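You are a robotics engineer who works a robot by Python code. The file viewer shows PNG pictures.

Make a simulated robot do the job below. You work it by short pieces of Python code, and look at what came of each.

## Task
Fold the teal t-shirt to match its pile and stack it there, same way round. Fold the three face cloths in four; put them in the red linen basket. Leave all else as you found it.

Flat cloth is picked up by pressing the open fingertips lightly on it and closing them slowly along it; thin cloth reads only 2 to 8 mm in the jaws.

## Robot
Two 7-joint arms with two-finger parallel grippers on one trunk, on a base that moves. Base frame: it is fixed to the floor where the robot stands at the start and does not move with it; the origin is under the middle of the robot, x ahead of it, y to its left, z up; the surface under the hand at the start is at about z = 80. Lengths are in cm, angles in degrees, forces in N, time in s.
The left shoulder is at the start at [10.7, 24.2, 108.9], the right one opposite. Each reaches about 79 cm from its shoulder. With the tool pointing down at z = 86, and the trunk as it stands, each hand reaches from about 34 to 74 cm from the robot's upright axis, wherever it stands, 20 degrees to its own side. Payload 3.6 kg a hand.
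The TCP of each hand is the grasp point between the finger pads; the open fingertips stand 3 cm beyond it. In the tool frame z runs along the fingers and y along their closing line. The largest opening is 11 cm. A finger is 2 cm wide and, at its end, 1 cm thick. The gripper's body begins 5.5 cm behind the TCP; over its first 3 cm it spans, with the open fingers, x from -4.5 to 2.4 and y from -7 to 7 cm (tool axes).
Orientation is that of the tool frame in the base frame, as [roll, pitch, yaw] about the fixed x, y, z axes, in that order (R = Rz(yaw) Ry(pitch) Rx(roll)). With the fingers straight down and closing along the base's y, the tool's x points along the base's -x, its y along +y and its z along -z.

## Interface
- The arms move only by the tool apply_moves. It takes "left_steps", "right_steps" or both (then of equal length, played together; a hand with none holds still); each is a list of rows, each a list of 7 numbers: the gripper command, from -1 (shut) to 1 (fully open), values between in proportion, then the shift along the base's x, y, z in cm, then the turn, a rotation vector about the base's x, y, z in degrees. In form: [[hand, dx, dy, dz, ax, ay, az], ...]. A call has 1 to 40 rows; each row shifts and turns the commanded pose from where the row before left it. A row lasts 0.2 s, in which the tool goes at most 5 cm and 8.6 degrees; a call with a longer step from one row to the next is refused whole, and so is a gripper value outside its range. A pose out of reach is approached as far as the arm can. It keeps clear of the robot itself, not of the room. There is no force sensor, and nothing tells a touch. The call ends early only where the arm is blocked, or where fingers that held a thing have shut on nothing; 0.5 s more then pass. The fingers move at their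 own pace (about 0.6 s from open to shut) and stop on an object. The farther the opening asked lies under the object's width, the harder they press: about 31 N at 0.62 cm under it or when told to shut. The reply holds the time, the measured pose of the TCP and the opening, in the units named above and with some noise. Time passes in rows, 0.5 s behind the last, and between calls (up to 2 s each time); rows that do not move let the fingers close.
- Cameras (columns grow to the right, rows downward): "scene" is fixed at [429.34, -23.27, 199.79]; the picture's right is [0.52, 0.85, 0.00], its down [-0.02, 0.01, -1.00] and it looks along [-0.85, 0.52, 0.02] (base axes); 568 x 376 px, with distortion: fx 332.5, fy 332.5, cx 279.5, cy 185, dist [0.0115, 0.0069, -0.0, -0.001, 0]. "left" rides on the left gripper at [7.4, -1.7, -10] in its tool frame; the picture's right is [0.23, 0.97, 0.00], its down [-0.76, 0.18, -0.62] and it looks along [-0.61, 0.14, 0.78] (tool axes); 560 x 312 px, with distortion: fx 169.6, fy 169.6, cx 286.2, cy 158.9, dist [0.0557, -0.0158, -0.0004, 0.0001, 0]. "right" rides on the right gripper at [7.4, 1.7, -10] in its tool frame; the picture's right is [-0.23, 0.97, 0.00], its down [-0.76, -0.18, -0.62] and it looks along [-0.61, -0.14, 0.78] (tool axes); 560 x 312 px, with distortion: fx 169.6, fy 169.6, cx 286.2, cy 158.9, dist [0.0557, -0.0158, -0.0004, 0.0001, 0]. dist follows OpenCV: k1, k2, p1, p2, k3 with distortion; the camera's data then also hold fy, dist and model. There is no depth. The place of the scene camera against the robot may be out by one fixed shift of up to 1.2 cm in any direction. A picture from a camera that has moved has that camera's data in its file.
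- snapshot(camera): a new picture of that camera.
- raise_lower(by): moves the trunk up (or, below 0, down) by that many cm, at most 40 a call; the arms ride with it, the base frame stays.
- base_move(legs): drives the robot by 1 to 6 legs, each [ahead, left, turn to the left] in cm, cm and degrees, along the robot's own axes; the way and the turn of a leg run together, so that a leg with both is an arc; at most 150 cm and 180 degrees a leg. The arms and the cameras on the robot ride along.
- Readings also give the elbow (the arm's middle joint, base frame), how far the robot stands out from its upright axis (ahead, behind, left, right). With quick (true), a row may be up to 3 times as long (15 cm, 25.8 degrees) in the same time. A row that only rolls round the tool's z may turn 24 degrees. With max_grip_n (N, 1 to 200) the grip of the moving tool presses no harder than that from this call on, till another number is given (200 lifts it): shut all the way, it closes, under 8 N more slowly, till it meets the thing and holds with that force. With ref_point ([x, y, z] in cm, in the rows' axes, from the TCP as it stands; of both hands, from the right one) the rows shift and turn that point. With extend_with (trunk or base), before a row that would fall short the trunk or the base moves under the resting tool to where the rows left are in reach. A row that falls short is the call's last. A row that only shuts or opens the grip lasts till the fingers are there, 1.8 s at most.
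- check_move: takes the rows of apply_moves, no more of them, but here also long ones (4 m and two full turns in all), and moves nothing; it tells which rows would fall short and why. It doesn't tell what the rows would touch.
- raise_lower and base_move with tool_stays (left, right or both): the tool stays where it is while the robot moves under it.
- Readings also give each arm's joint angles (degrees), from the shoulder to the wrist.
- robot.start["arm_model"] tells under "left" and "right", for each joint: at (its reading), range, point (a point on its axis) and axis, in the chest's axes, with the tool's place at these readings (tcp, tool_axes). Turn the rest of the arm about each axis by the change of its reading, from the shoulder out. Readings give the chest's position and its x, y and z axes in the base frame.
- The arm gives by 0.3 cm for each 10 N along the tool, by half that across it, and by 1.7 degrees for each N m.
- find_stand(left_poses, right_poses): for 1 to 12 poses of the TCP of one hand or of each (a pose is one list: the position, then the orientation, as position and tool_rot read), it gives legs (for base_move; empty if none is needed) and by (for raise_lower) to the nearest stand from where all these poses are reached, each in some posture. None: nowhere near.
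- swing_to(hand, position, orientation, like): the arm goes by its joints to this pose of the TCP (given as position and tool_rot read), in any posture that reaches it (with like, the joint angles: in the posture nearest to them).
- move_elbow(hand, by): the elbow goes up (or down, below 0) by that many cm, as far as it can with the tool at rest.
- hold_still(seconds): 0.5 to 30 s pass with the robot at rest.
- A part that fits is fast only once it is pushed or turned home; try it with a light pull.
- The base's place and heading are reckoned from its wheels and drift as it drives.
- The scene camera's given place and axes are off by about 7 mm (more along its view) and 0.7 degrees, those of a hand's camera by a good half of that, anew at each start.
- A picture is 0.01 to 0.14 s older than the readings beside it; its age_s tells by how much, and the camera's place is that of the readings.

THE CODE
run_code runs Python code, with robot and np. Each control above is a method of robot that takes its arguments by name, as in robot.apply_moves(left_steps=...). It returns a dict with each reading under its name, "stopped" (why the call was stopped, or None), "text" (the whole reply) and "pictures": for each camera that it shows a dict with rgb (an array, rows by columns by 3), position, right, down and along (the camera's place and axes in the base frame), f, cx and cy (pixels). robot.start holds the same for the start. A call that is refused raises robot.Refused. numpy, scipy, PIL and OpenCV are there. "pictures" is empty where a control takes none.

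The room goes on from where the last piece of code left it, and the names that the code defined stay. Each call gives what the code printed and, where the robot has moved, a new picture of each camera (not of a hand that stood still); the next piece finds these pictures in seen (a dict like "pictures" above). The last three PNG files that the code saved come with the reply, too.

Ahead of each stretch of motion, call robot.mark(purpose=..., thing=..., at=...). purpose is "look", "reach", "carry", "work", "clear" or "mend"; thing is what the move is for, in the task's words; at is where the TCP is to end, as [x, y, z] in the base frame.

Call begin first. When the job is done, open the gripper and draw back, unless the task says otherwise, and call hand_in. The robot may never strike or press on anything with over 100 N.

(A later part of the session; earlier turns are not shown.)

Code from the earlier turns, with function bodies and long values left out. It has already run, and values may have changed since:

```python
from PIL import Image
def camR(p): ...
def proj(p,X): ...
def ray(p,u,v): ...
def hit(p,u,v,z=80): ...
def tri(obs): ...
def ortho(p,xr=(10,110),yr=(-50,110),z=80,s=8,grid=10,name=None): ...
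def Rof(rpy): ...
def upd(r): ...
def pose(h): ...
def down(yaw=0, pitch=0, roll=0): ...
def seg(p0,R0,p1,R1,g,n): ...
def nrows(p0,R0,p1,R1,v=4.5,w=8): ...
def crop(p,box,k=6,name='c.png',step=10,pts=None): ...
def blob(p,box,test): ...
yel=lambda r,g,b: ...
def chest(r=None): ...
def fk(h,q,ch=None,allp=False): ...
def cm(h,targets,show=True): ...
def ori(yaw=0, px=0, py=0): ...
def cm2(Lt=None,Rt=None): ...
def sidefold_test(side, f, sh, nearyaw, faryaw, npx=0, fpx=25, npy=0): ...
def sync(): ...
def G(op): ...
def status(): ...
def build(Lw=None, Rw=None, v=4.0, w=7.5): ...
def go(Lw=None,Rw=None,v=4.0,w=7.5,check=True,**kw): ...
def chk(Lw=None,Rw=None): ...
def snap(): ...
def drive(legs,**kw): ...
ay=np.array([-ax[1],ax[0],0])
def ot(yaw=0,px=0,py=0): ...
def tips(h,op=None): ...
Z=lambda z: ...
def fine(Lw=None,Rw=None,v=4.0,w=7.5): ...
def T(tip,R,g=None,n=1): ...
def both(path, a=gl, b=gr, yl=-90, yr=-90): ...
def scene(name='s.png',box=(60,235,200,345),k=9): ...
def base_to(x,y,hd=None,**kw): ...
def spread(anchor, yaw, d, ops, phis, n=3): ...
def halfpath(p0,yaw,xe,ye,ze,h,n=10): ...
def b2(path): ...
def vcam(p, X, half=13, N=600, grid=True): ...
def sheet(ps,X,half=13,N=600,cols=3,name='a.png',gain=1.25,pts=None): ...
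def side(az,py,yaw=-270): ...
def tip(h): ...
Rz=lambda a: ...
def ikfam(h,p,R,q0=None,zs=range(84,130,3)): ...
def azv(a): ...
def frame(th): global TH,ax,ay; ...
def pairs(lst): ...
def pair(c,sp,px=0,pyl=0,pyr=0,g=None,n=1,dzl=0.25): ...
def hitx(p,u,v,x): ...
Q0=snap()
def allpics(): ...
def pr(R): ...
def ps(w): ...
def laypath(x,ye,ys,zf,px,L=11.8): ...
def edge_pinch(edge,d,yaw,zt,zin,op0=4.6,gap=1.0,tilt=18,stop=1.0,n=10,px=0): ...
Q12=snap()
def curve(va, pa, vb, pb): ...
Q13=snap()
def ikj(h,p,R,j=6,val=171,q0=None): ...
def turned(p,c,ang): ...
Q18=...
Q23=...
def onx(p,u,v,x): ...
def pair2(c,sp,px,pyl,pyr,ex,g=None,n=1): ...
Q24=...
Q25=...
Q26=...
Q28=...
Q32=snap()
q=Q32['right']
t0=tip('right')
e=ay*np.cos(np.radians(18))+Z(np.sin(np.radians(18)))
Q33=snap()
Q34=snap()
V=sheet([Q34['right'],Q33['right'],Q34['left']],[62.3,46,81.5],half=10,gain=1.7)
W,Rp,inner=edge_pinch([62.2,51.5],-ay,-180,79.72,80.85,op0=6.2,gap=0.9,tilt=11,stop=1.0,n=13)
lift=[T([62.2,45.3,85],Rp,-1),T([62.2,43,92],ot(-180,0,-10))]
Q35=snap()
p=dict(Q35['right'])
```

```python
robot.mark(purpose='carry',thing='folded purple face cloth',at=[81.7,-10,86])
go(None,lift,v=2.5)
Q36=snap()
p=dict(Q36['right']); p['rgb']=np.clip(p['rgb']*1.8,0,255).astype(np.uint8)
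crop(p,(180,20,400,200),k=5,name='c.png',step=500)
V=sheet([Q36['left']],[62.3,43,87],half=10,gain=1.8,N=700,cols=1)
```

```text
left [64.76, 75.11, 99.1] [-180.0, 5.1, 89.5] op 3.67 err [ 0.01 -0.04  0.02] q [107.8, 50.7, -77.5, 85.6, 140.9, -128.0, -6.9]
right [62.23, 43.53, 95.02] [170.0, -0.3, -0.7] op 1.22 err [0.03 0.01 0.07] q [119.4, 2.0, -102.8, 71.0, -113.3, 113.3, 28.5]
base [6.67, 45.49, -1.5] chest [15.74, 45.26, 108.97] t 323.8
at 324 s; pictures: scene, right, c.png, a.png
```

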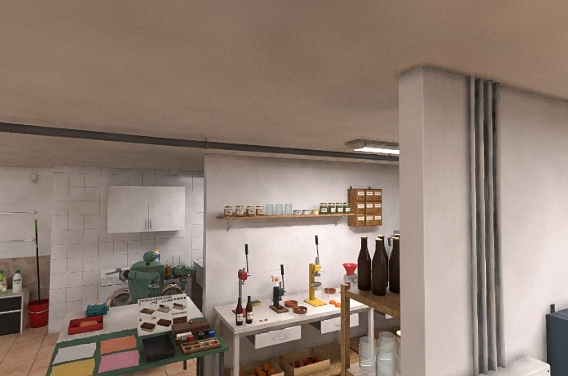

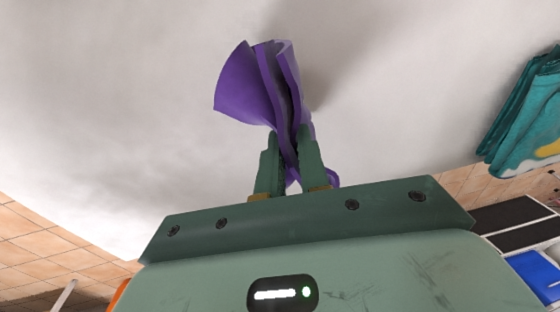

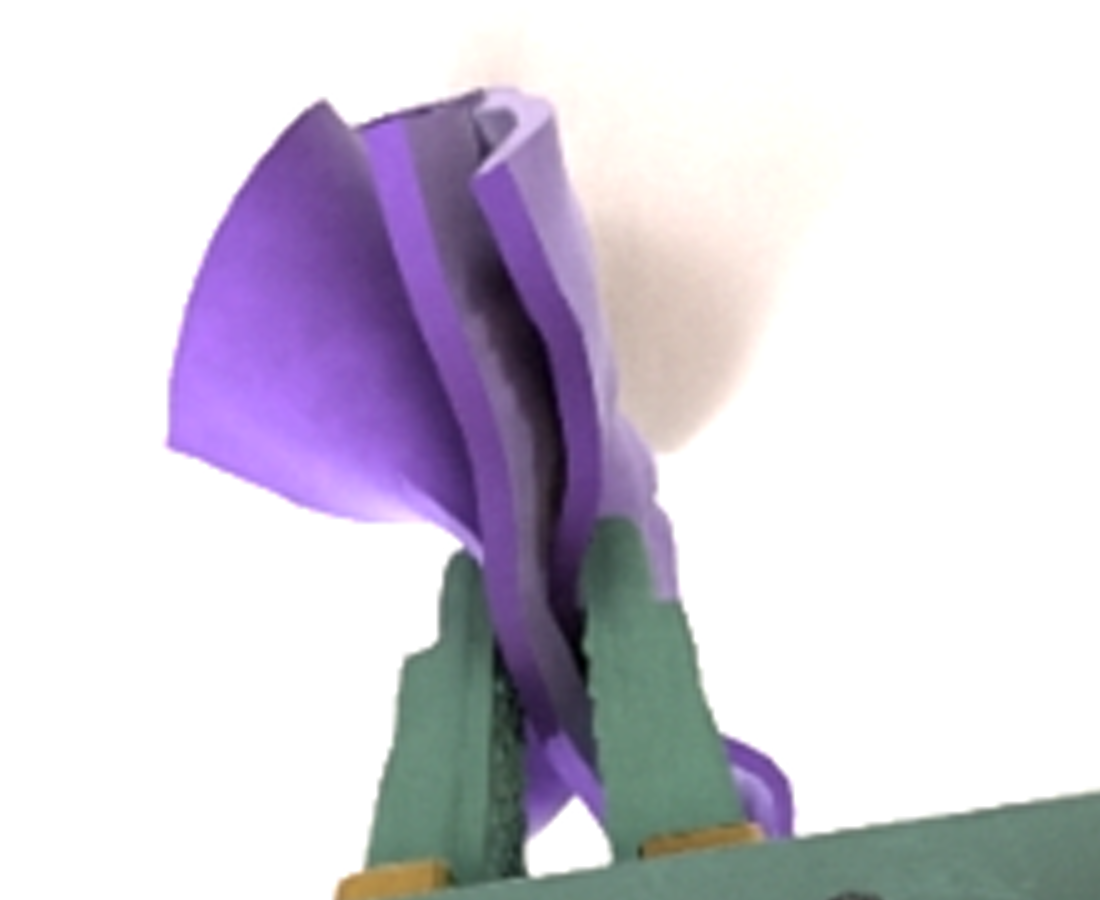

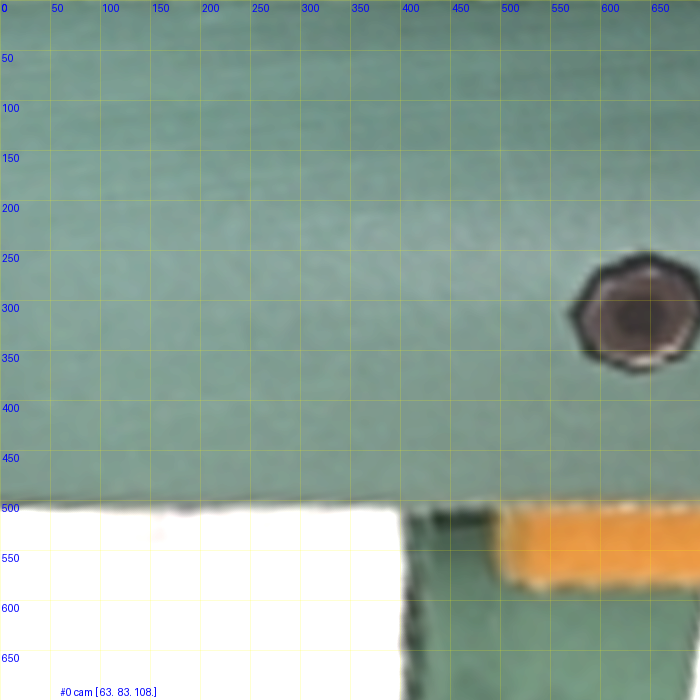

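```python
go(None,[T([63,33,100],ot(-180,8,-9),-1)],v=3.5)
base_to(10.5,8,-1)
Q37=snap()
ortho(Q37['right'],xr=(60,100),yr=(-40,10),z=86.3,s=14,grid=5,name='b.png')
scene('s.png',(55,275,135,345),10)
frame(-2)
W=[T([78.5,-15,99.5],ot(-180,13,-8),-1),T([81.7,-18.3,94],ot(-180,9,-8)),T([81.7,-17.6,91.6],ot(-180,8,-10)),T([81.7,-14.6,88.6],ot(-180,7,-12)),T([81.7,-11.2,84.4],ot(-180,7,-14))]
print(fine(None,W,v=3))
```

```text
left [64.76, 75.1, 99.09] [-180.0, 5.1, 89.5] op 3.67 err [ 0.01 -0.05  0.01] q [107.8, 50.7, -77.5, 85.6, 140.9, -128.0, -6.9]
right [62.61, 33.48, 102.94] [170.8, -7.7, 0.8] op 1.22 err [0.02 0.01 0.01] q [130.3, 20.2, -102.6, 87.1, -114.2, 113.7, 24.6]
base [6.67, 45.49, -1.5] chest [15.74, 45.25, 108.97] t 327.1
left [68.22, 38.57, 99.13] [-180.0, 5.1, 90.3] op 3.67 err [0. 0. 0.] q [107.8, 50.7, -77.5, 85.6, 140.9, -128.1, -6.9]
right [66.71, -3.03, 102.94] [171.0, -7.9, 1.5] op 1.22 err [0. 0. 0.] q [130.1, 20.3, -102.4, 87.2, -114.3, 113.4, 25.0]
base [10.72, 7.97, -0.9] chest [19.62, 8.01, 108.99] t 329.6
every row is in reach
at 330 s; pictures: scene, right, left, b.png, s.png
```

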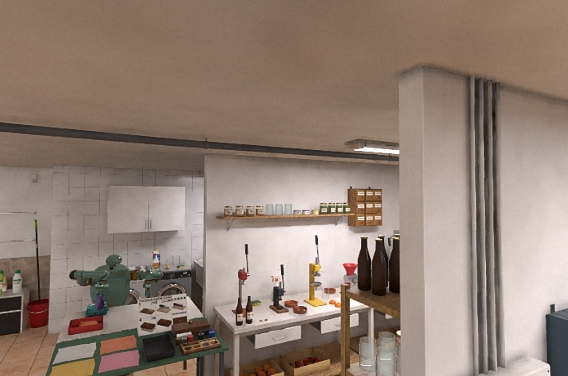

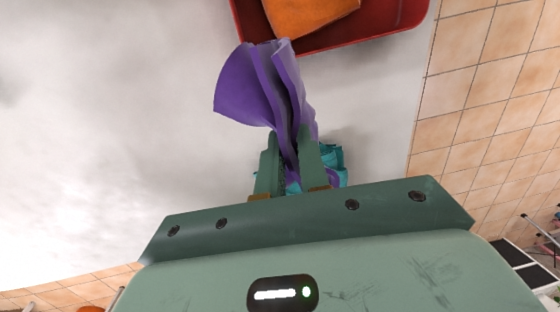

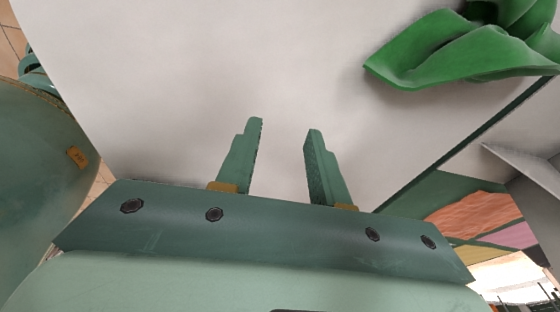

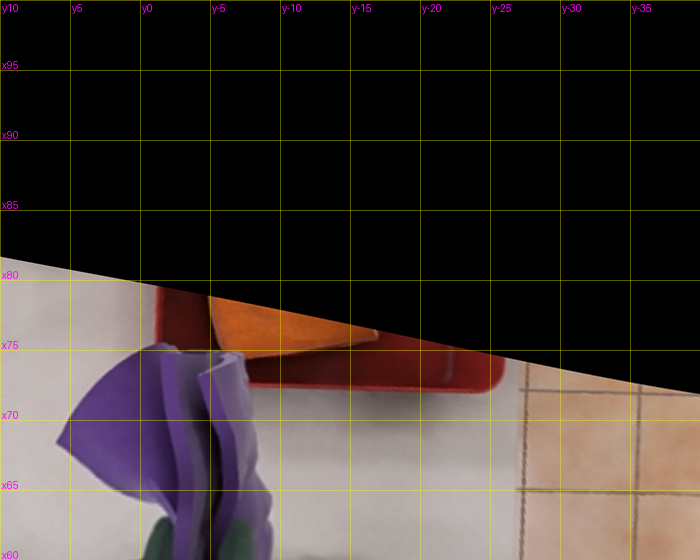

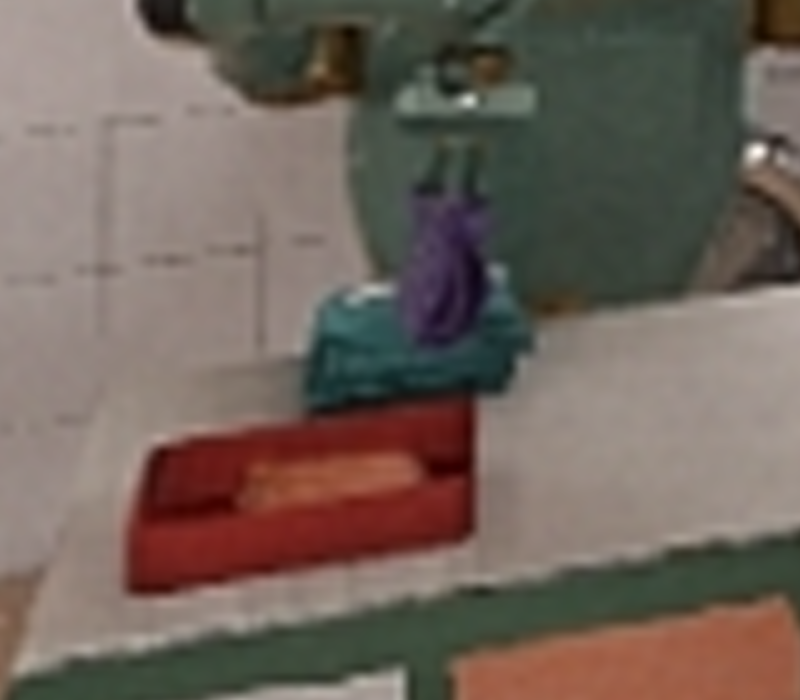

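```python
W=[T([78.5,-13.5,99.5],ot(-180,13,-8),-1),T([81.7,-17.2,94.3],ot(-180,9,-8)),T([81.7,-16.6,91.8],ot(-180,8,-10)),T([81.7,-13.6,89.2],ot(-180,7,-13)),T([81.7,-10.2,84.6],ot(-180,7,-16))]
go(None,W[:2],v=3)
Q38=snap()
go(None,W[2:],v=1.8)
Q39=snap()
I=Image.new('RGB',(1120,1248));
g=lambda p:Image.fromarray(np.clip((p['rgb']/255.)**0.7*290,0,255).astype(np.uint8)).resize((1120,624),Image.BICUBIC)
I.paste(g(Q38['right']),(0,0)); I.paste(g(Q39['right']),(0,624)); I.save('c.png')
def bright(p): q=dict(p); q['rgb']=np.clip((p['rgb']/255.)**0.7*290,0,255).astype(np.uint8); return q
ortho(bright(Q39['right']),xr=(70,96),yr=(-28,0),z=83,s=30,grid=2,name='b.png')
```

```text
left [68.24, 38.48, 99.15] [-180.0, 5.0, 90.3] op 3.67 err [ 0.02 -0.09  0.02] q [107.8, 50.7, -77.5, 85.6, 140.9, -128.0, -6.9]
right [81.28, -16.88, 97.15] [171.9, -9.0, -0.4] op 1.22 err [ 0.03 -0.11 -0.08] q [118.4, 18.0, -108.5, 45.5, -113.8, 102.5, -5.8]
base [10.72, 7.97, -0.9] chest [19.64, 7.97, 108.98] t 331.9
left [68.24, 38.47, 99.14] [-180.0, 5.0, 90.3] op 3.67 err [ 0.02 -0.1   0.01] q [107.8, 50.7, -77.5, 85.6, 140.9, -128.0, -6.9]
right [81.37, -9.41, 87.49] [163.9, -6.6, 0.1] op 1.22 err [ 0.01 -0.04  0.03] q [107.4, 1.5, -112.5, 31.6, -117.3, 100.0, -0.4]
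base [10.72, 7.97, -0.9] chest [19.64, 7.96, 108.98] t 334.3
at 334 s; pictures: scene, right, c.png, b.png
```

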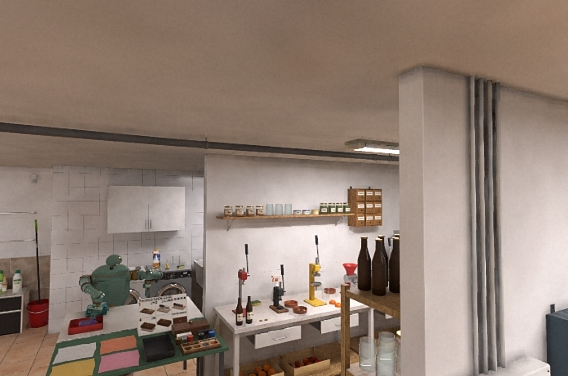

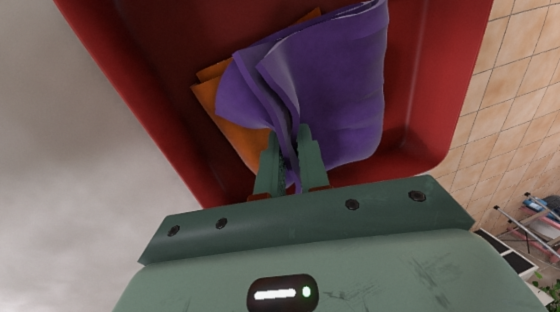

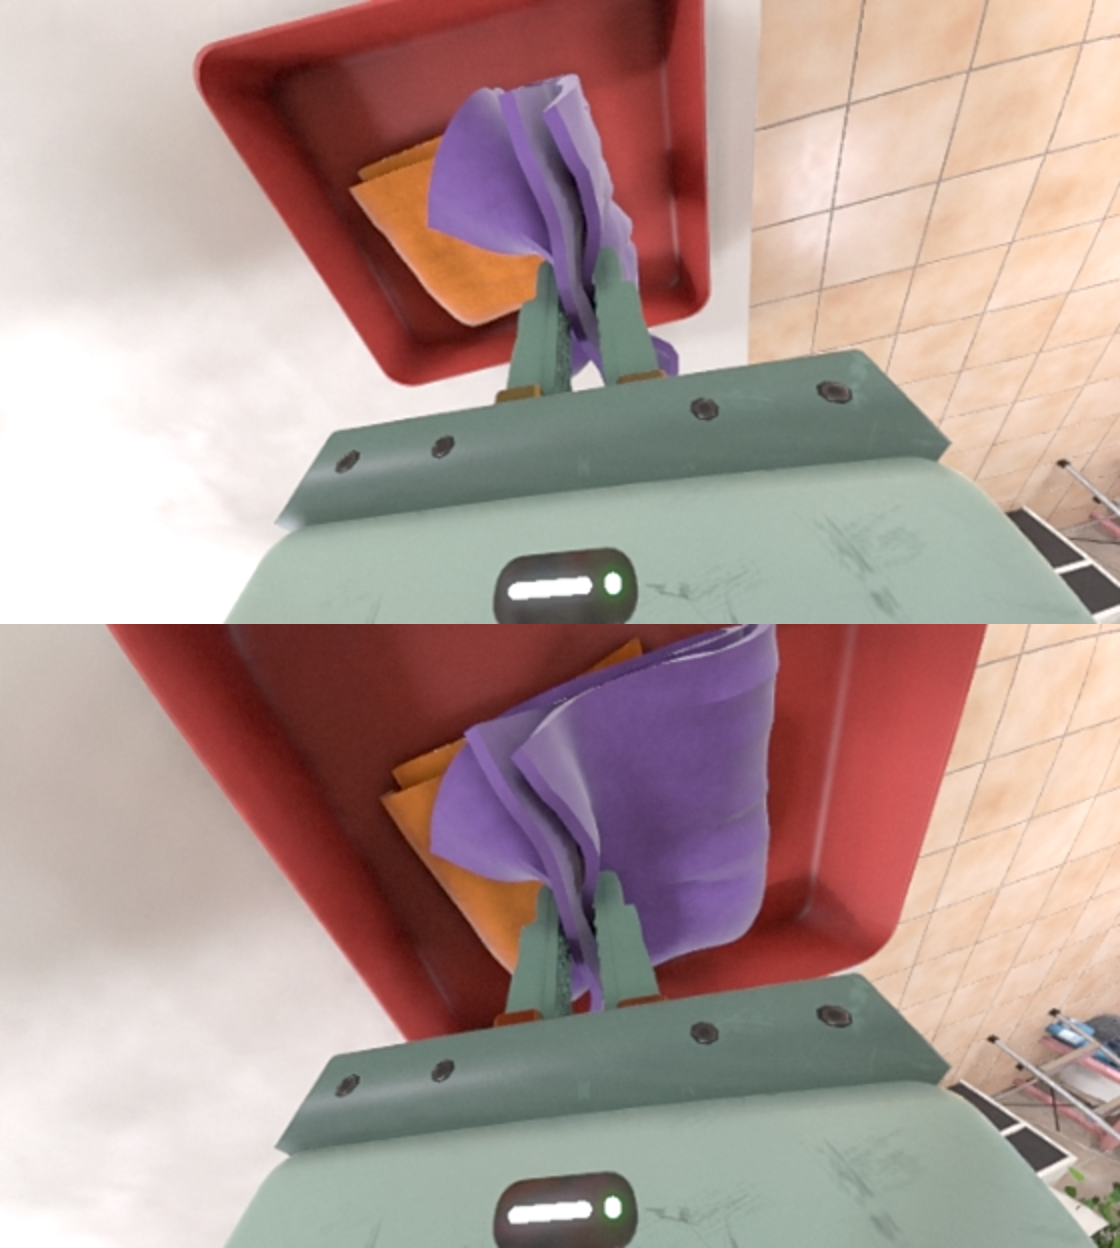

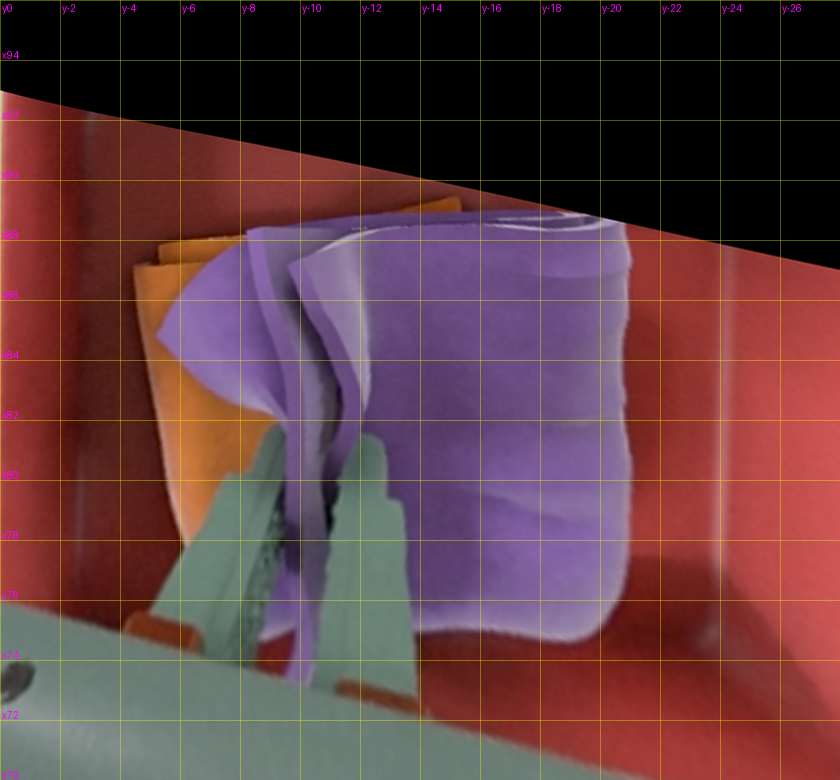

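```python
robot.mark(purpose='clear',thing='folded purple face cloth',at=[80,-10,97])
t0=tip('right'); W=[]
for op,py in[(1.8,-16),(3.2,-14),(4.6,-11),(5.6,-8)]:
    W.append(T(t0+ay*(op-1.2)/2+Z(0.12*(op-1.2)),ot(-180,7,py),G(op),1))
W+=[T(t0+ay*2.8+Z(4.5),ot(-180,8,-6),G(5.6),2),T([82,-10,94],ot(-180,15,-3),G(4))]
go(None,W,v=3)
Q40=snap()
ortho(bright(Q40['right']),xr=(70,96),yr=(-28,0),z=83.3,s=30,grid=2,name='b.png')
scene('s.png',(60,300,115,345),14)
V=sheet([bright(Q40['right'])],[82,-13,83],half=11,gain=1,N=900,cols=1)
```

```text
left [68.24, 38.49, 99.11] [-180.0, 5.1, 90.3] op 3.67 err [ 0.02 -0.08 -0.02] q [107.8, 50.7, -77.5, 85.6, 140.9, -128.0, -7.0]
right [81.23, -9.85, 96.94] [177.2, -15.0, -1.1] op 3.96 err [ 0.   -0.03  0.05] q [117.4, 17.3, -103.5, 54.9, -114.2, 94.7, 9.4]
base [10.72, 7.97, -0.9] chest [19.65, 7.97, 108.98] t 336.4
at 336 s; pictures: scene, right, b.png, s.png, a.png
```

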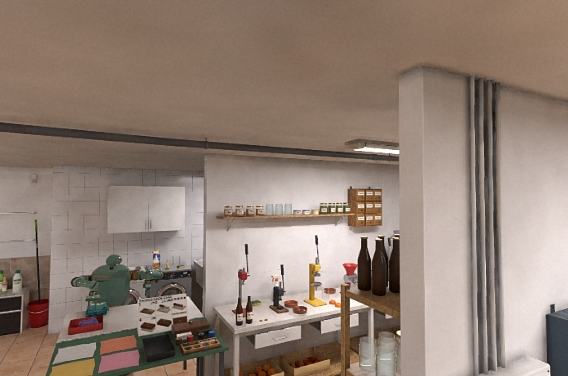

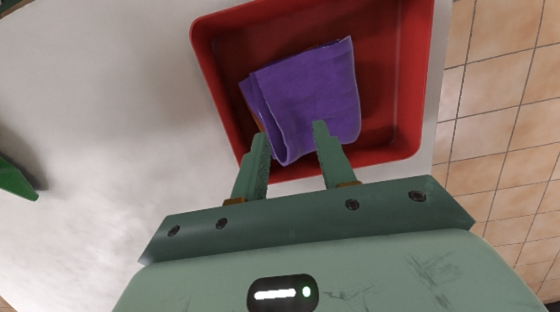

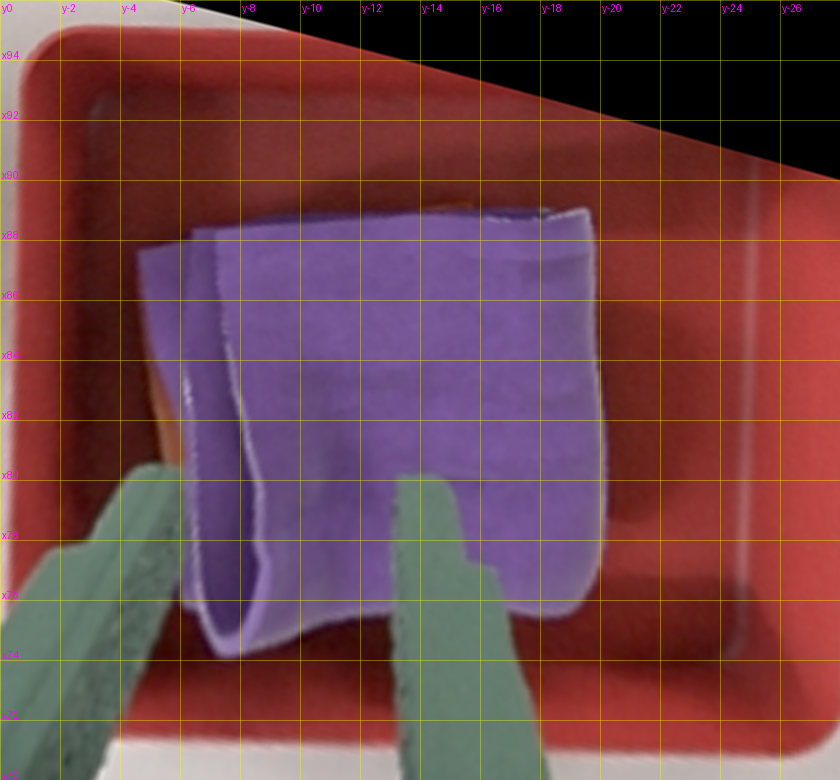

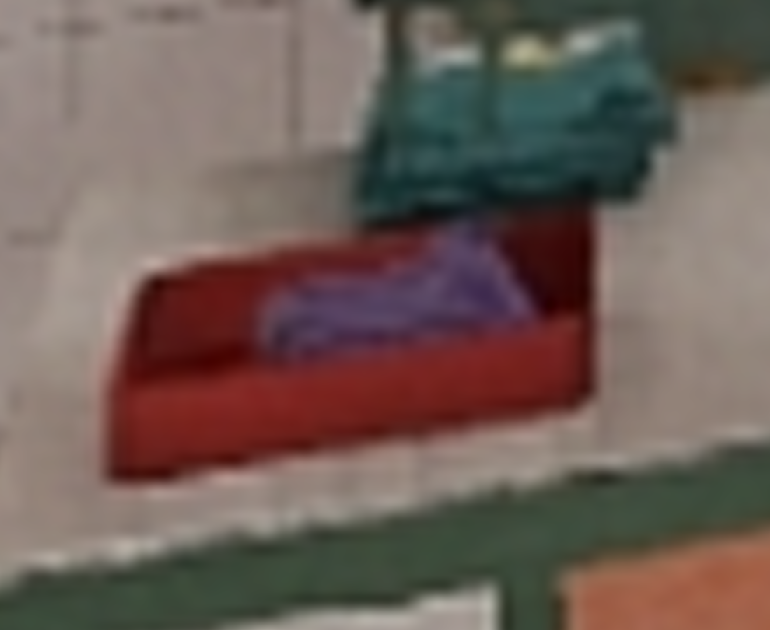

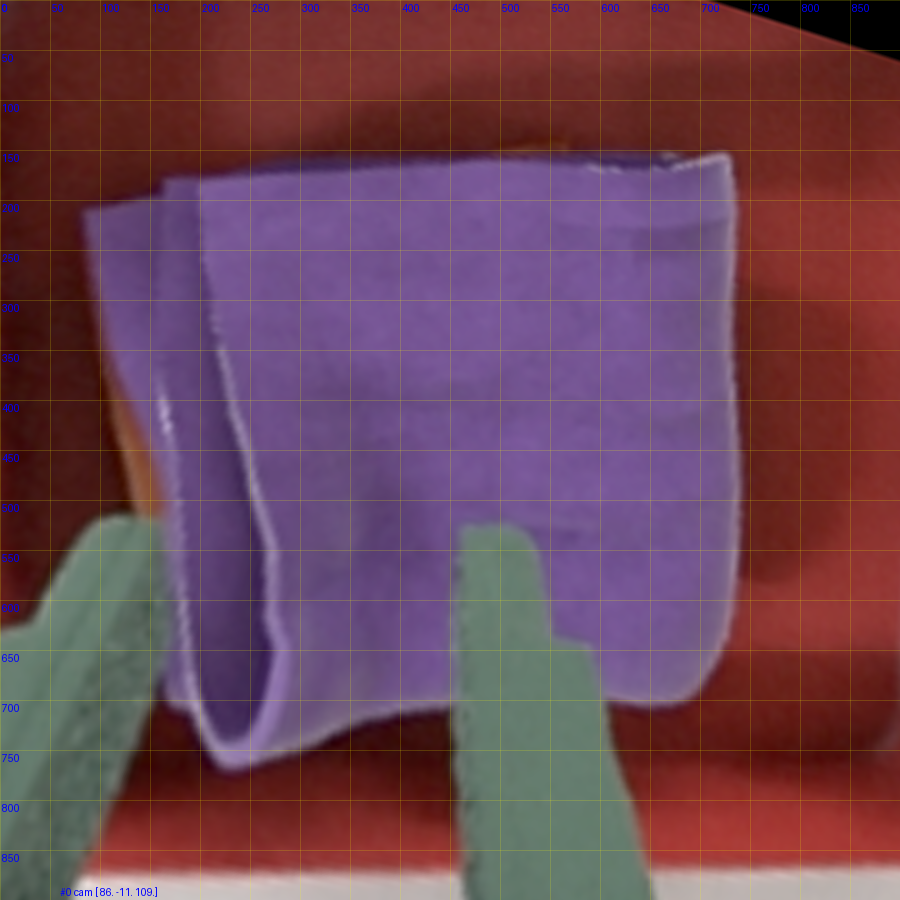

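```python
V=sheet([Q40['left'],Q24['left'],Q26['left'],Q23['left'],Q12['right'],Q13['left'],Q18['right'],Q25['left'],Q0['right']],[88,46,82],half=14,gain=1.5)
```

```text
at 336 s; pictures: a.png
```

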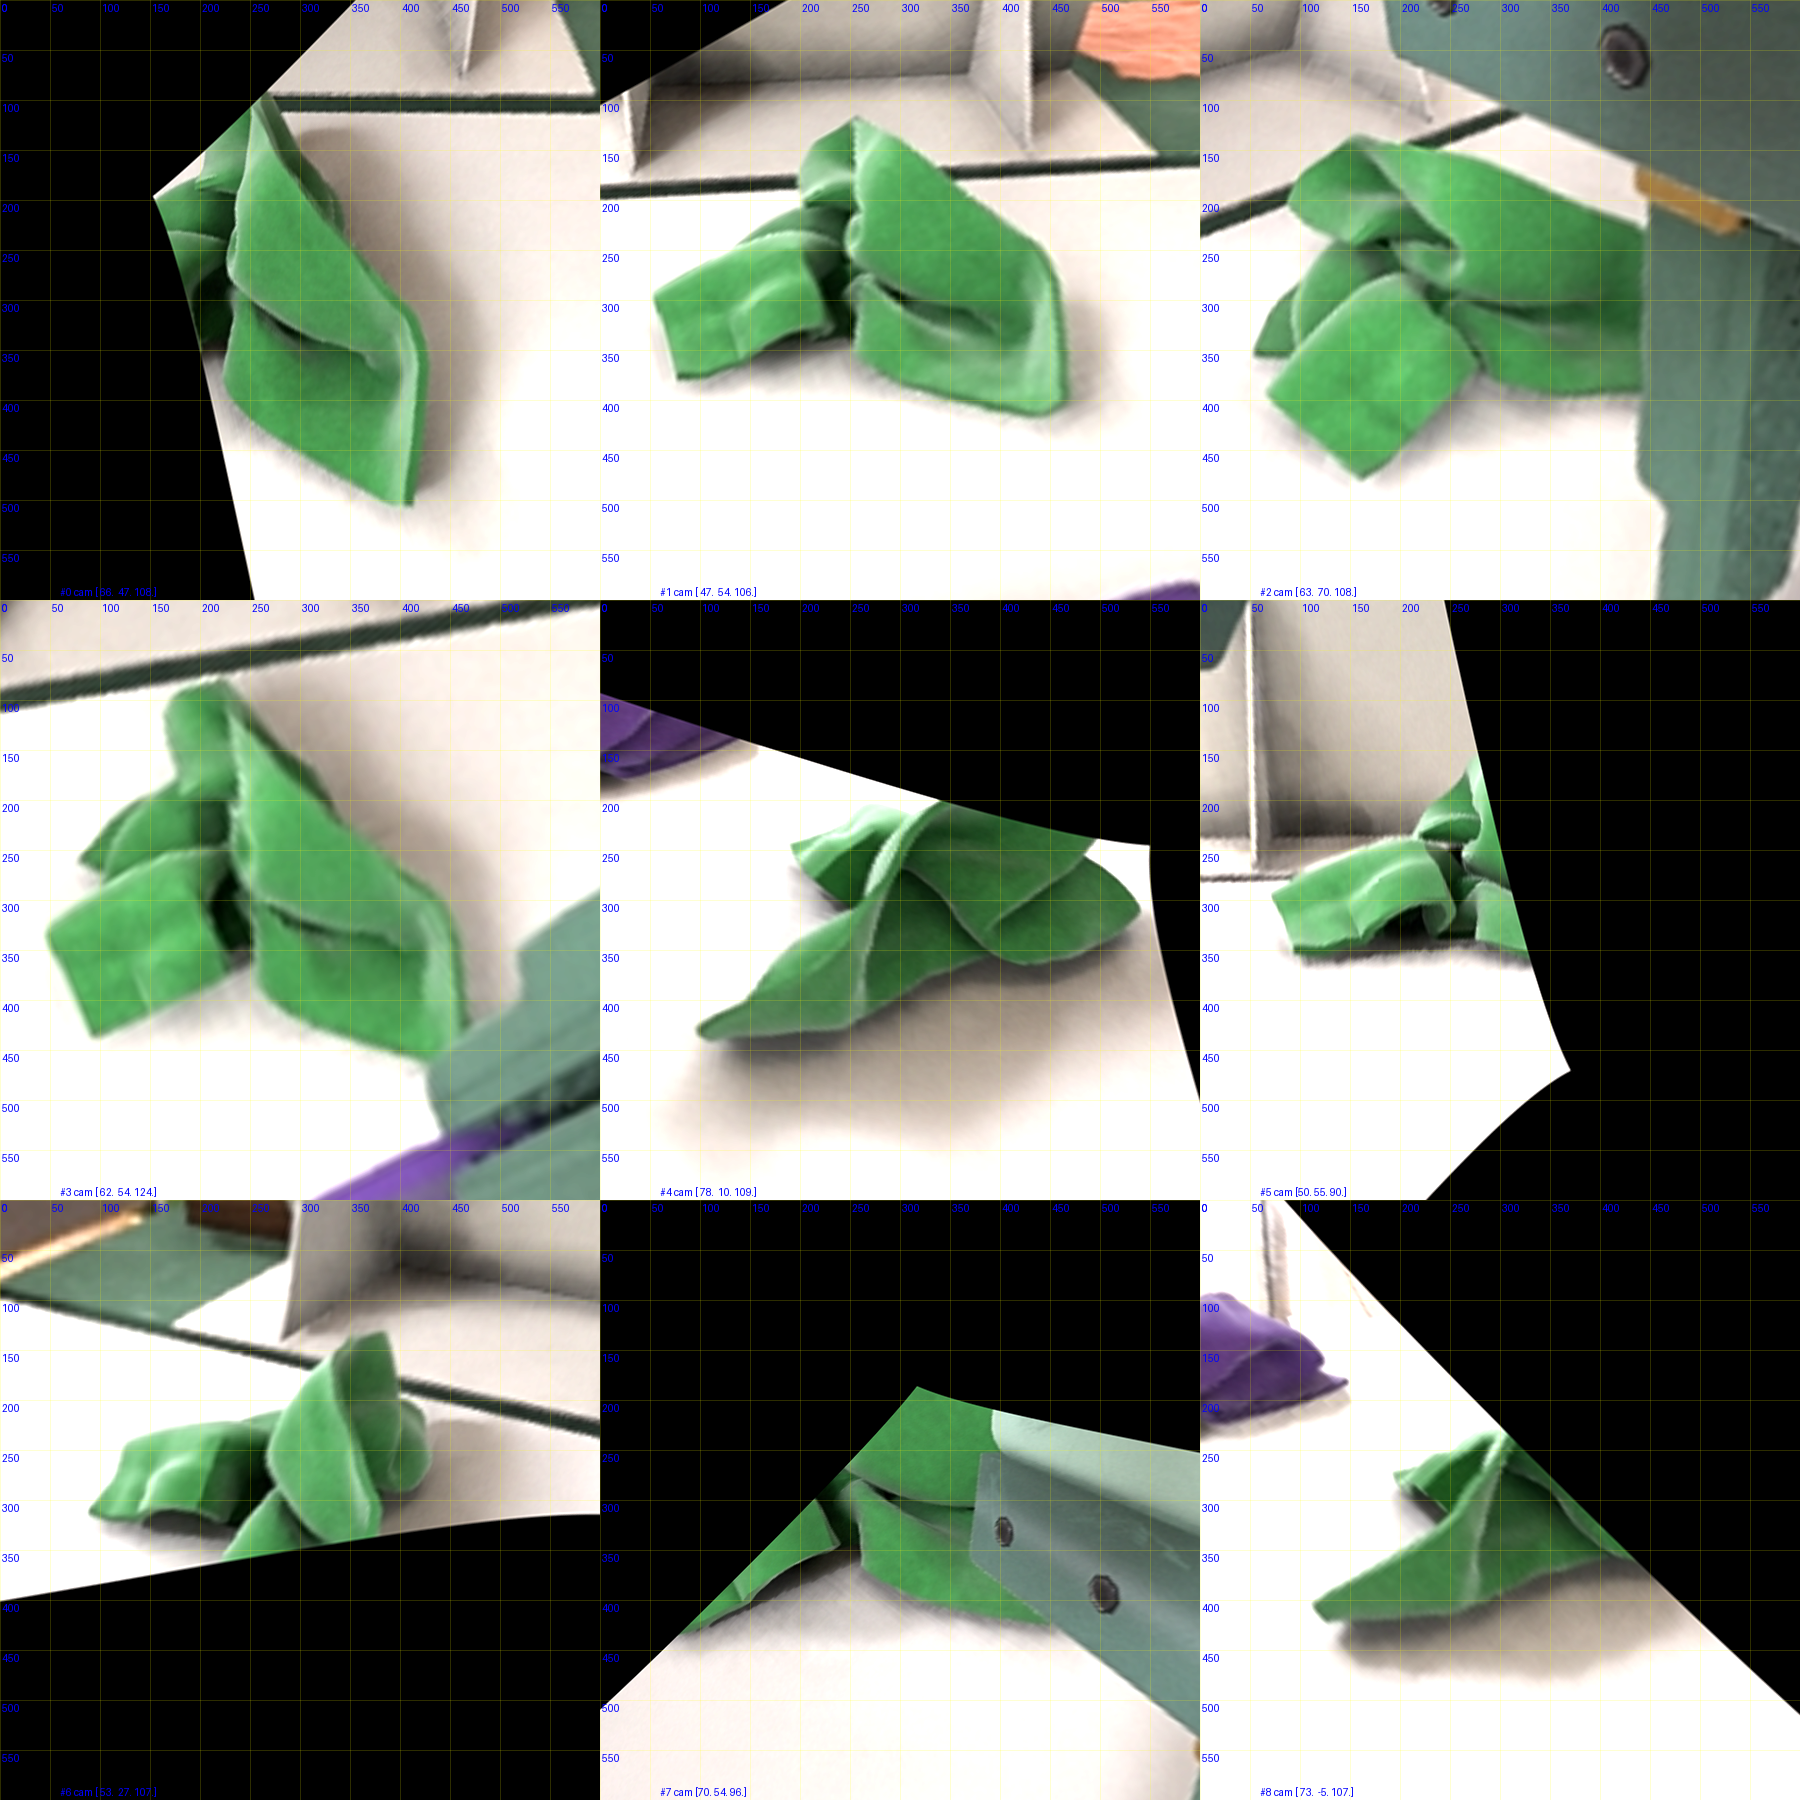

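```python
AP=allpics()
def best(X,n=6,mind=6):
    out=[]
    for k,p in AP.items():
        if '.' not in k: continue
        u,v=proj(p,np.array(X)+np.array([[0,0,0],[1.5,0,0],[0,1,0],[0,-1,0]]))
        if not((u>8)&(u<552)&(v>8)&(v<304)).all(): continue
        c=p['rgb'][int(v[1]),int(u[1])].astype(int)
        if not(c[1]>1.35*c[0] and c[1]>1.35*c[2]): continue
        out.append((np.linalg.norm(np.array(p['position'])-X),k))
    out.sort(); sel=[]
    for d,k in out:
        if all(np.linalg.norm(np.array(AP[k]['position'])-AP[j]['position'])>mind for j in sel): sel.append(k)
    return sel[:n]
ka=best([81,41,81.5],9); print(ka)
Va=sheet([AP[k] for k in ka],[83,41.5,82],half=6.5,gain=1.5,name='a.png')
kb=best([86.5,54,81.5],9); print(kb)
Vb=sheet([AP[k] for k in kb],[88,54,82],half=6.5,gain=1.5,name='b.png')
```

```text
['AP.P4.left', 'AP.P7.left', 'AP.P9.left', 'Q40.left', 'AP.C7.left', 'AP.P10.right', 'Q4.left', 'AP.P11.right', 'AP.C9.left']
['AP.P7.left', 'Q14.left', 'AP.C7.left', 'Q27.left', 'AP.P9.left', 'Q33.left', 'AP.C0.right', 'AP.C9.left', 'Q36.left']
at 336 s; pictures: a.png, b.png
```

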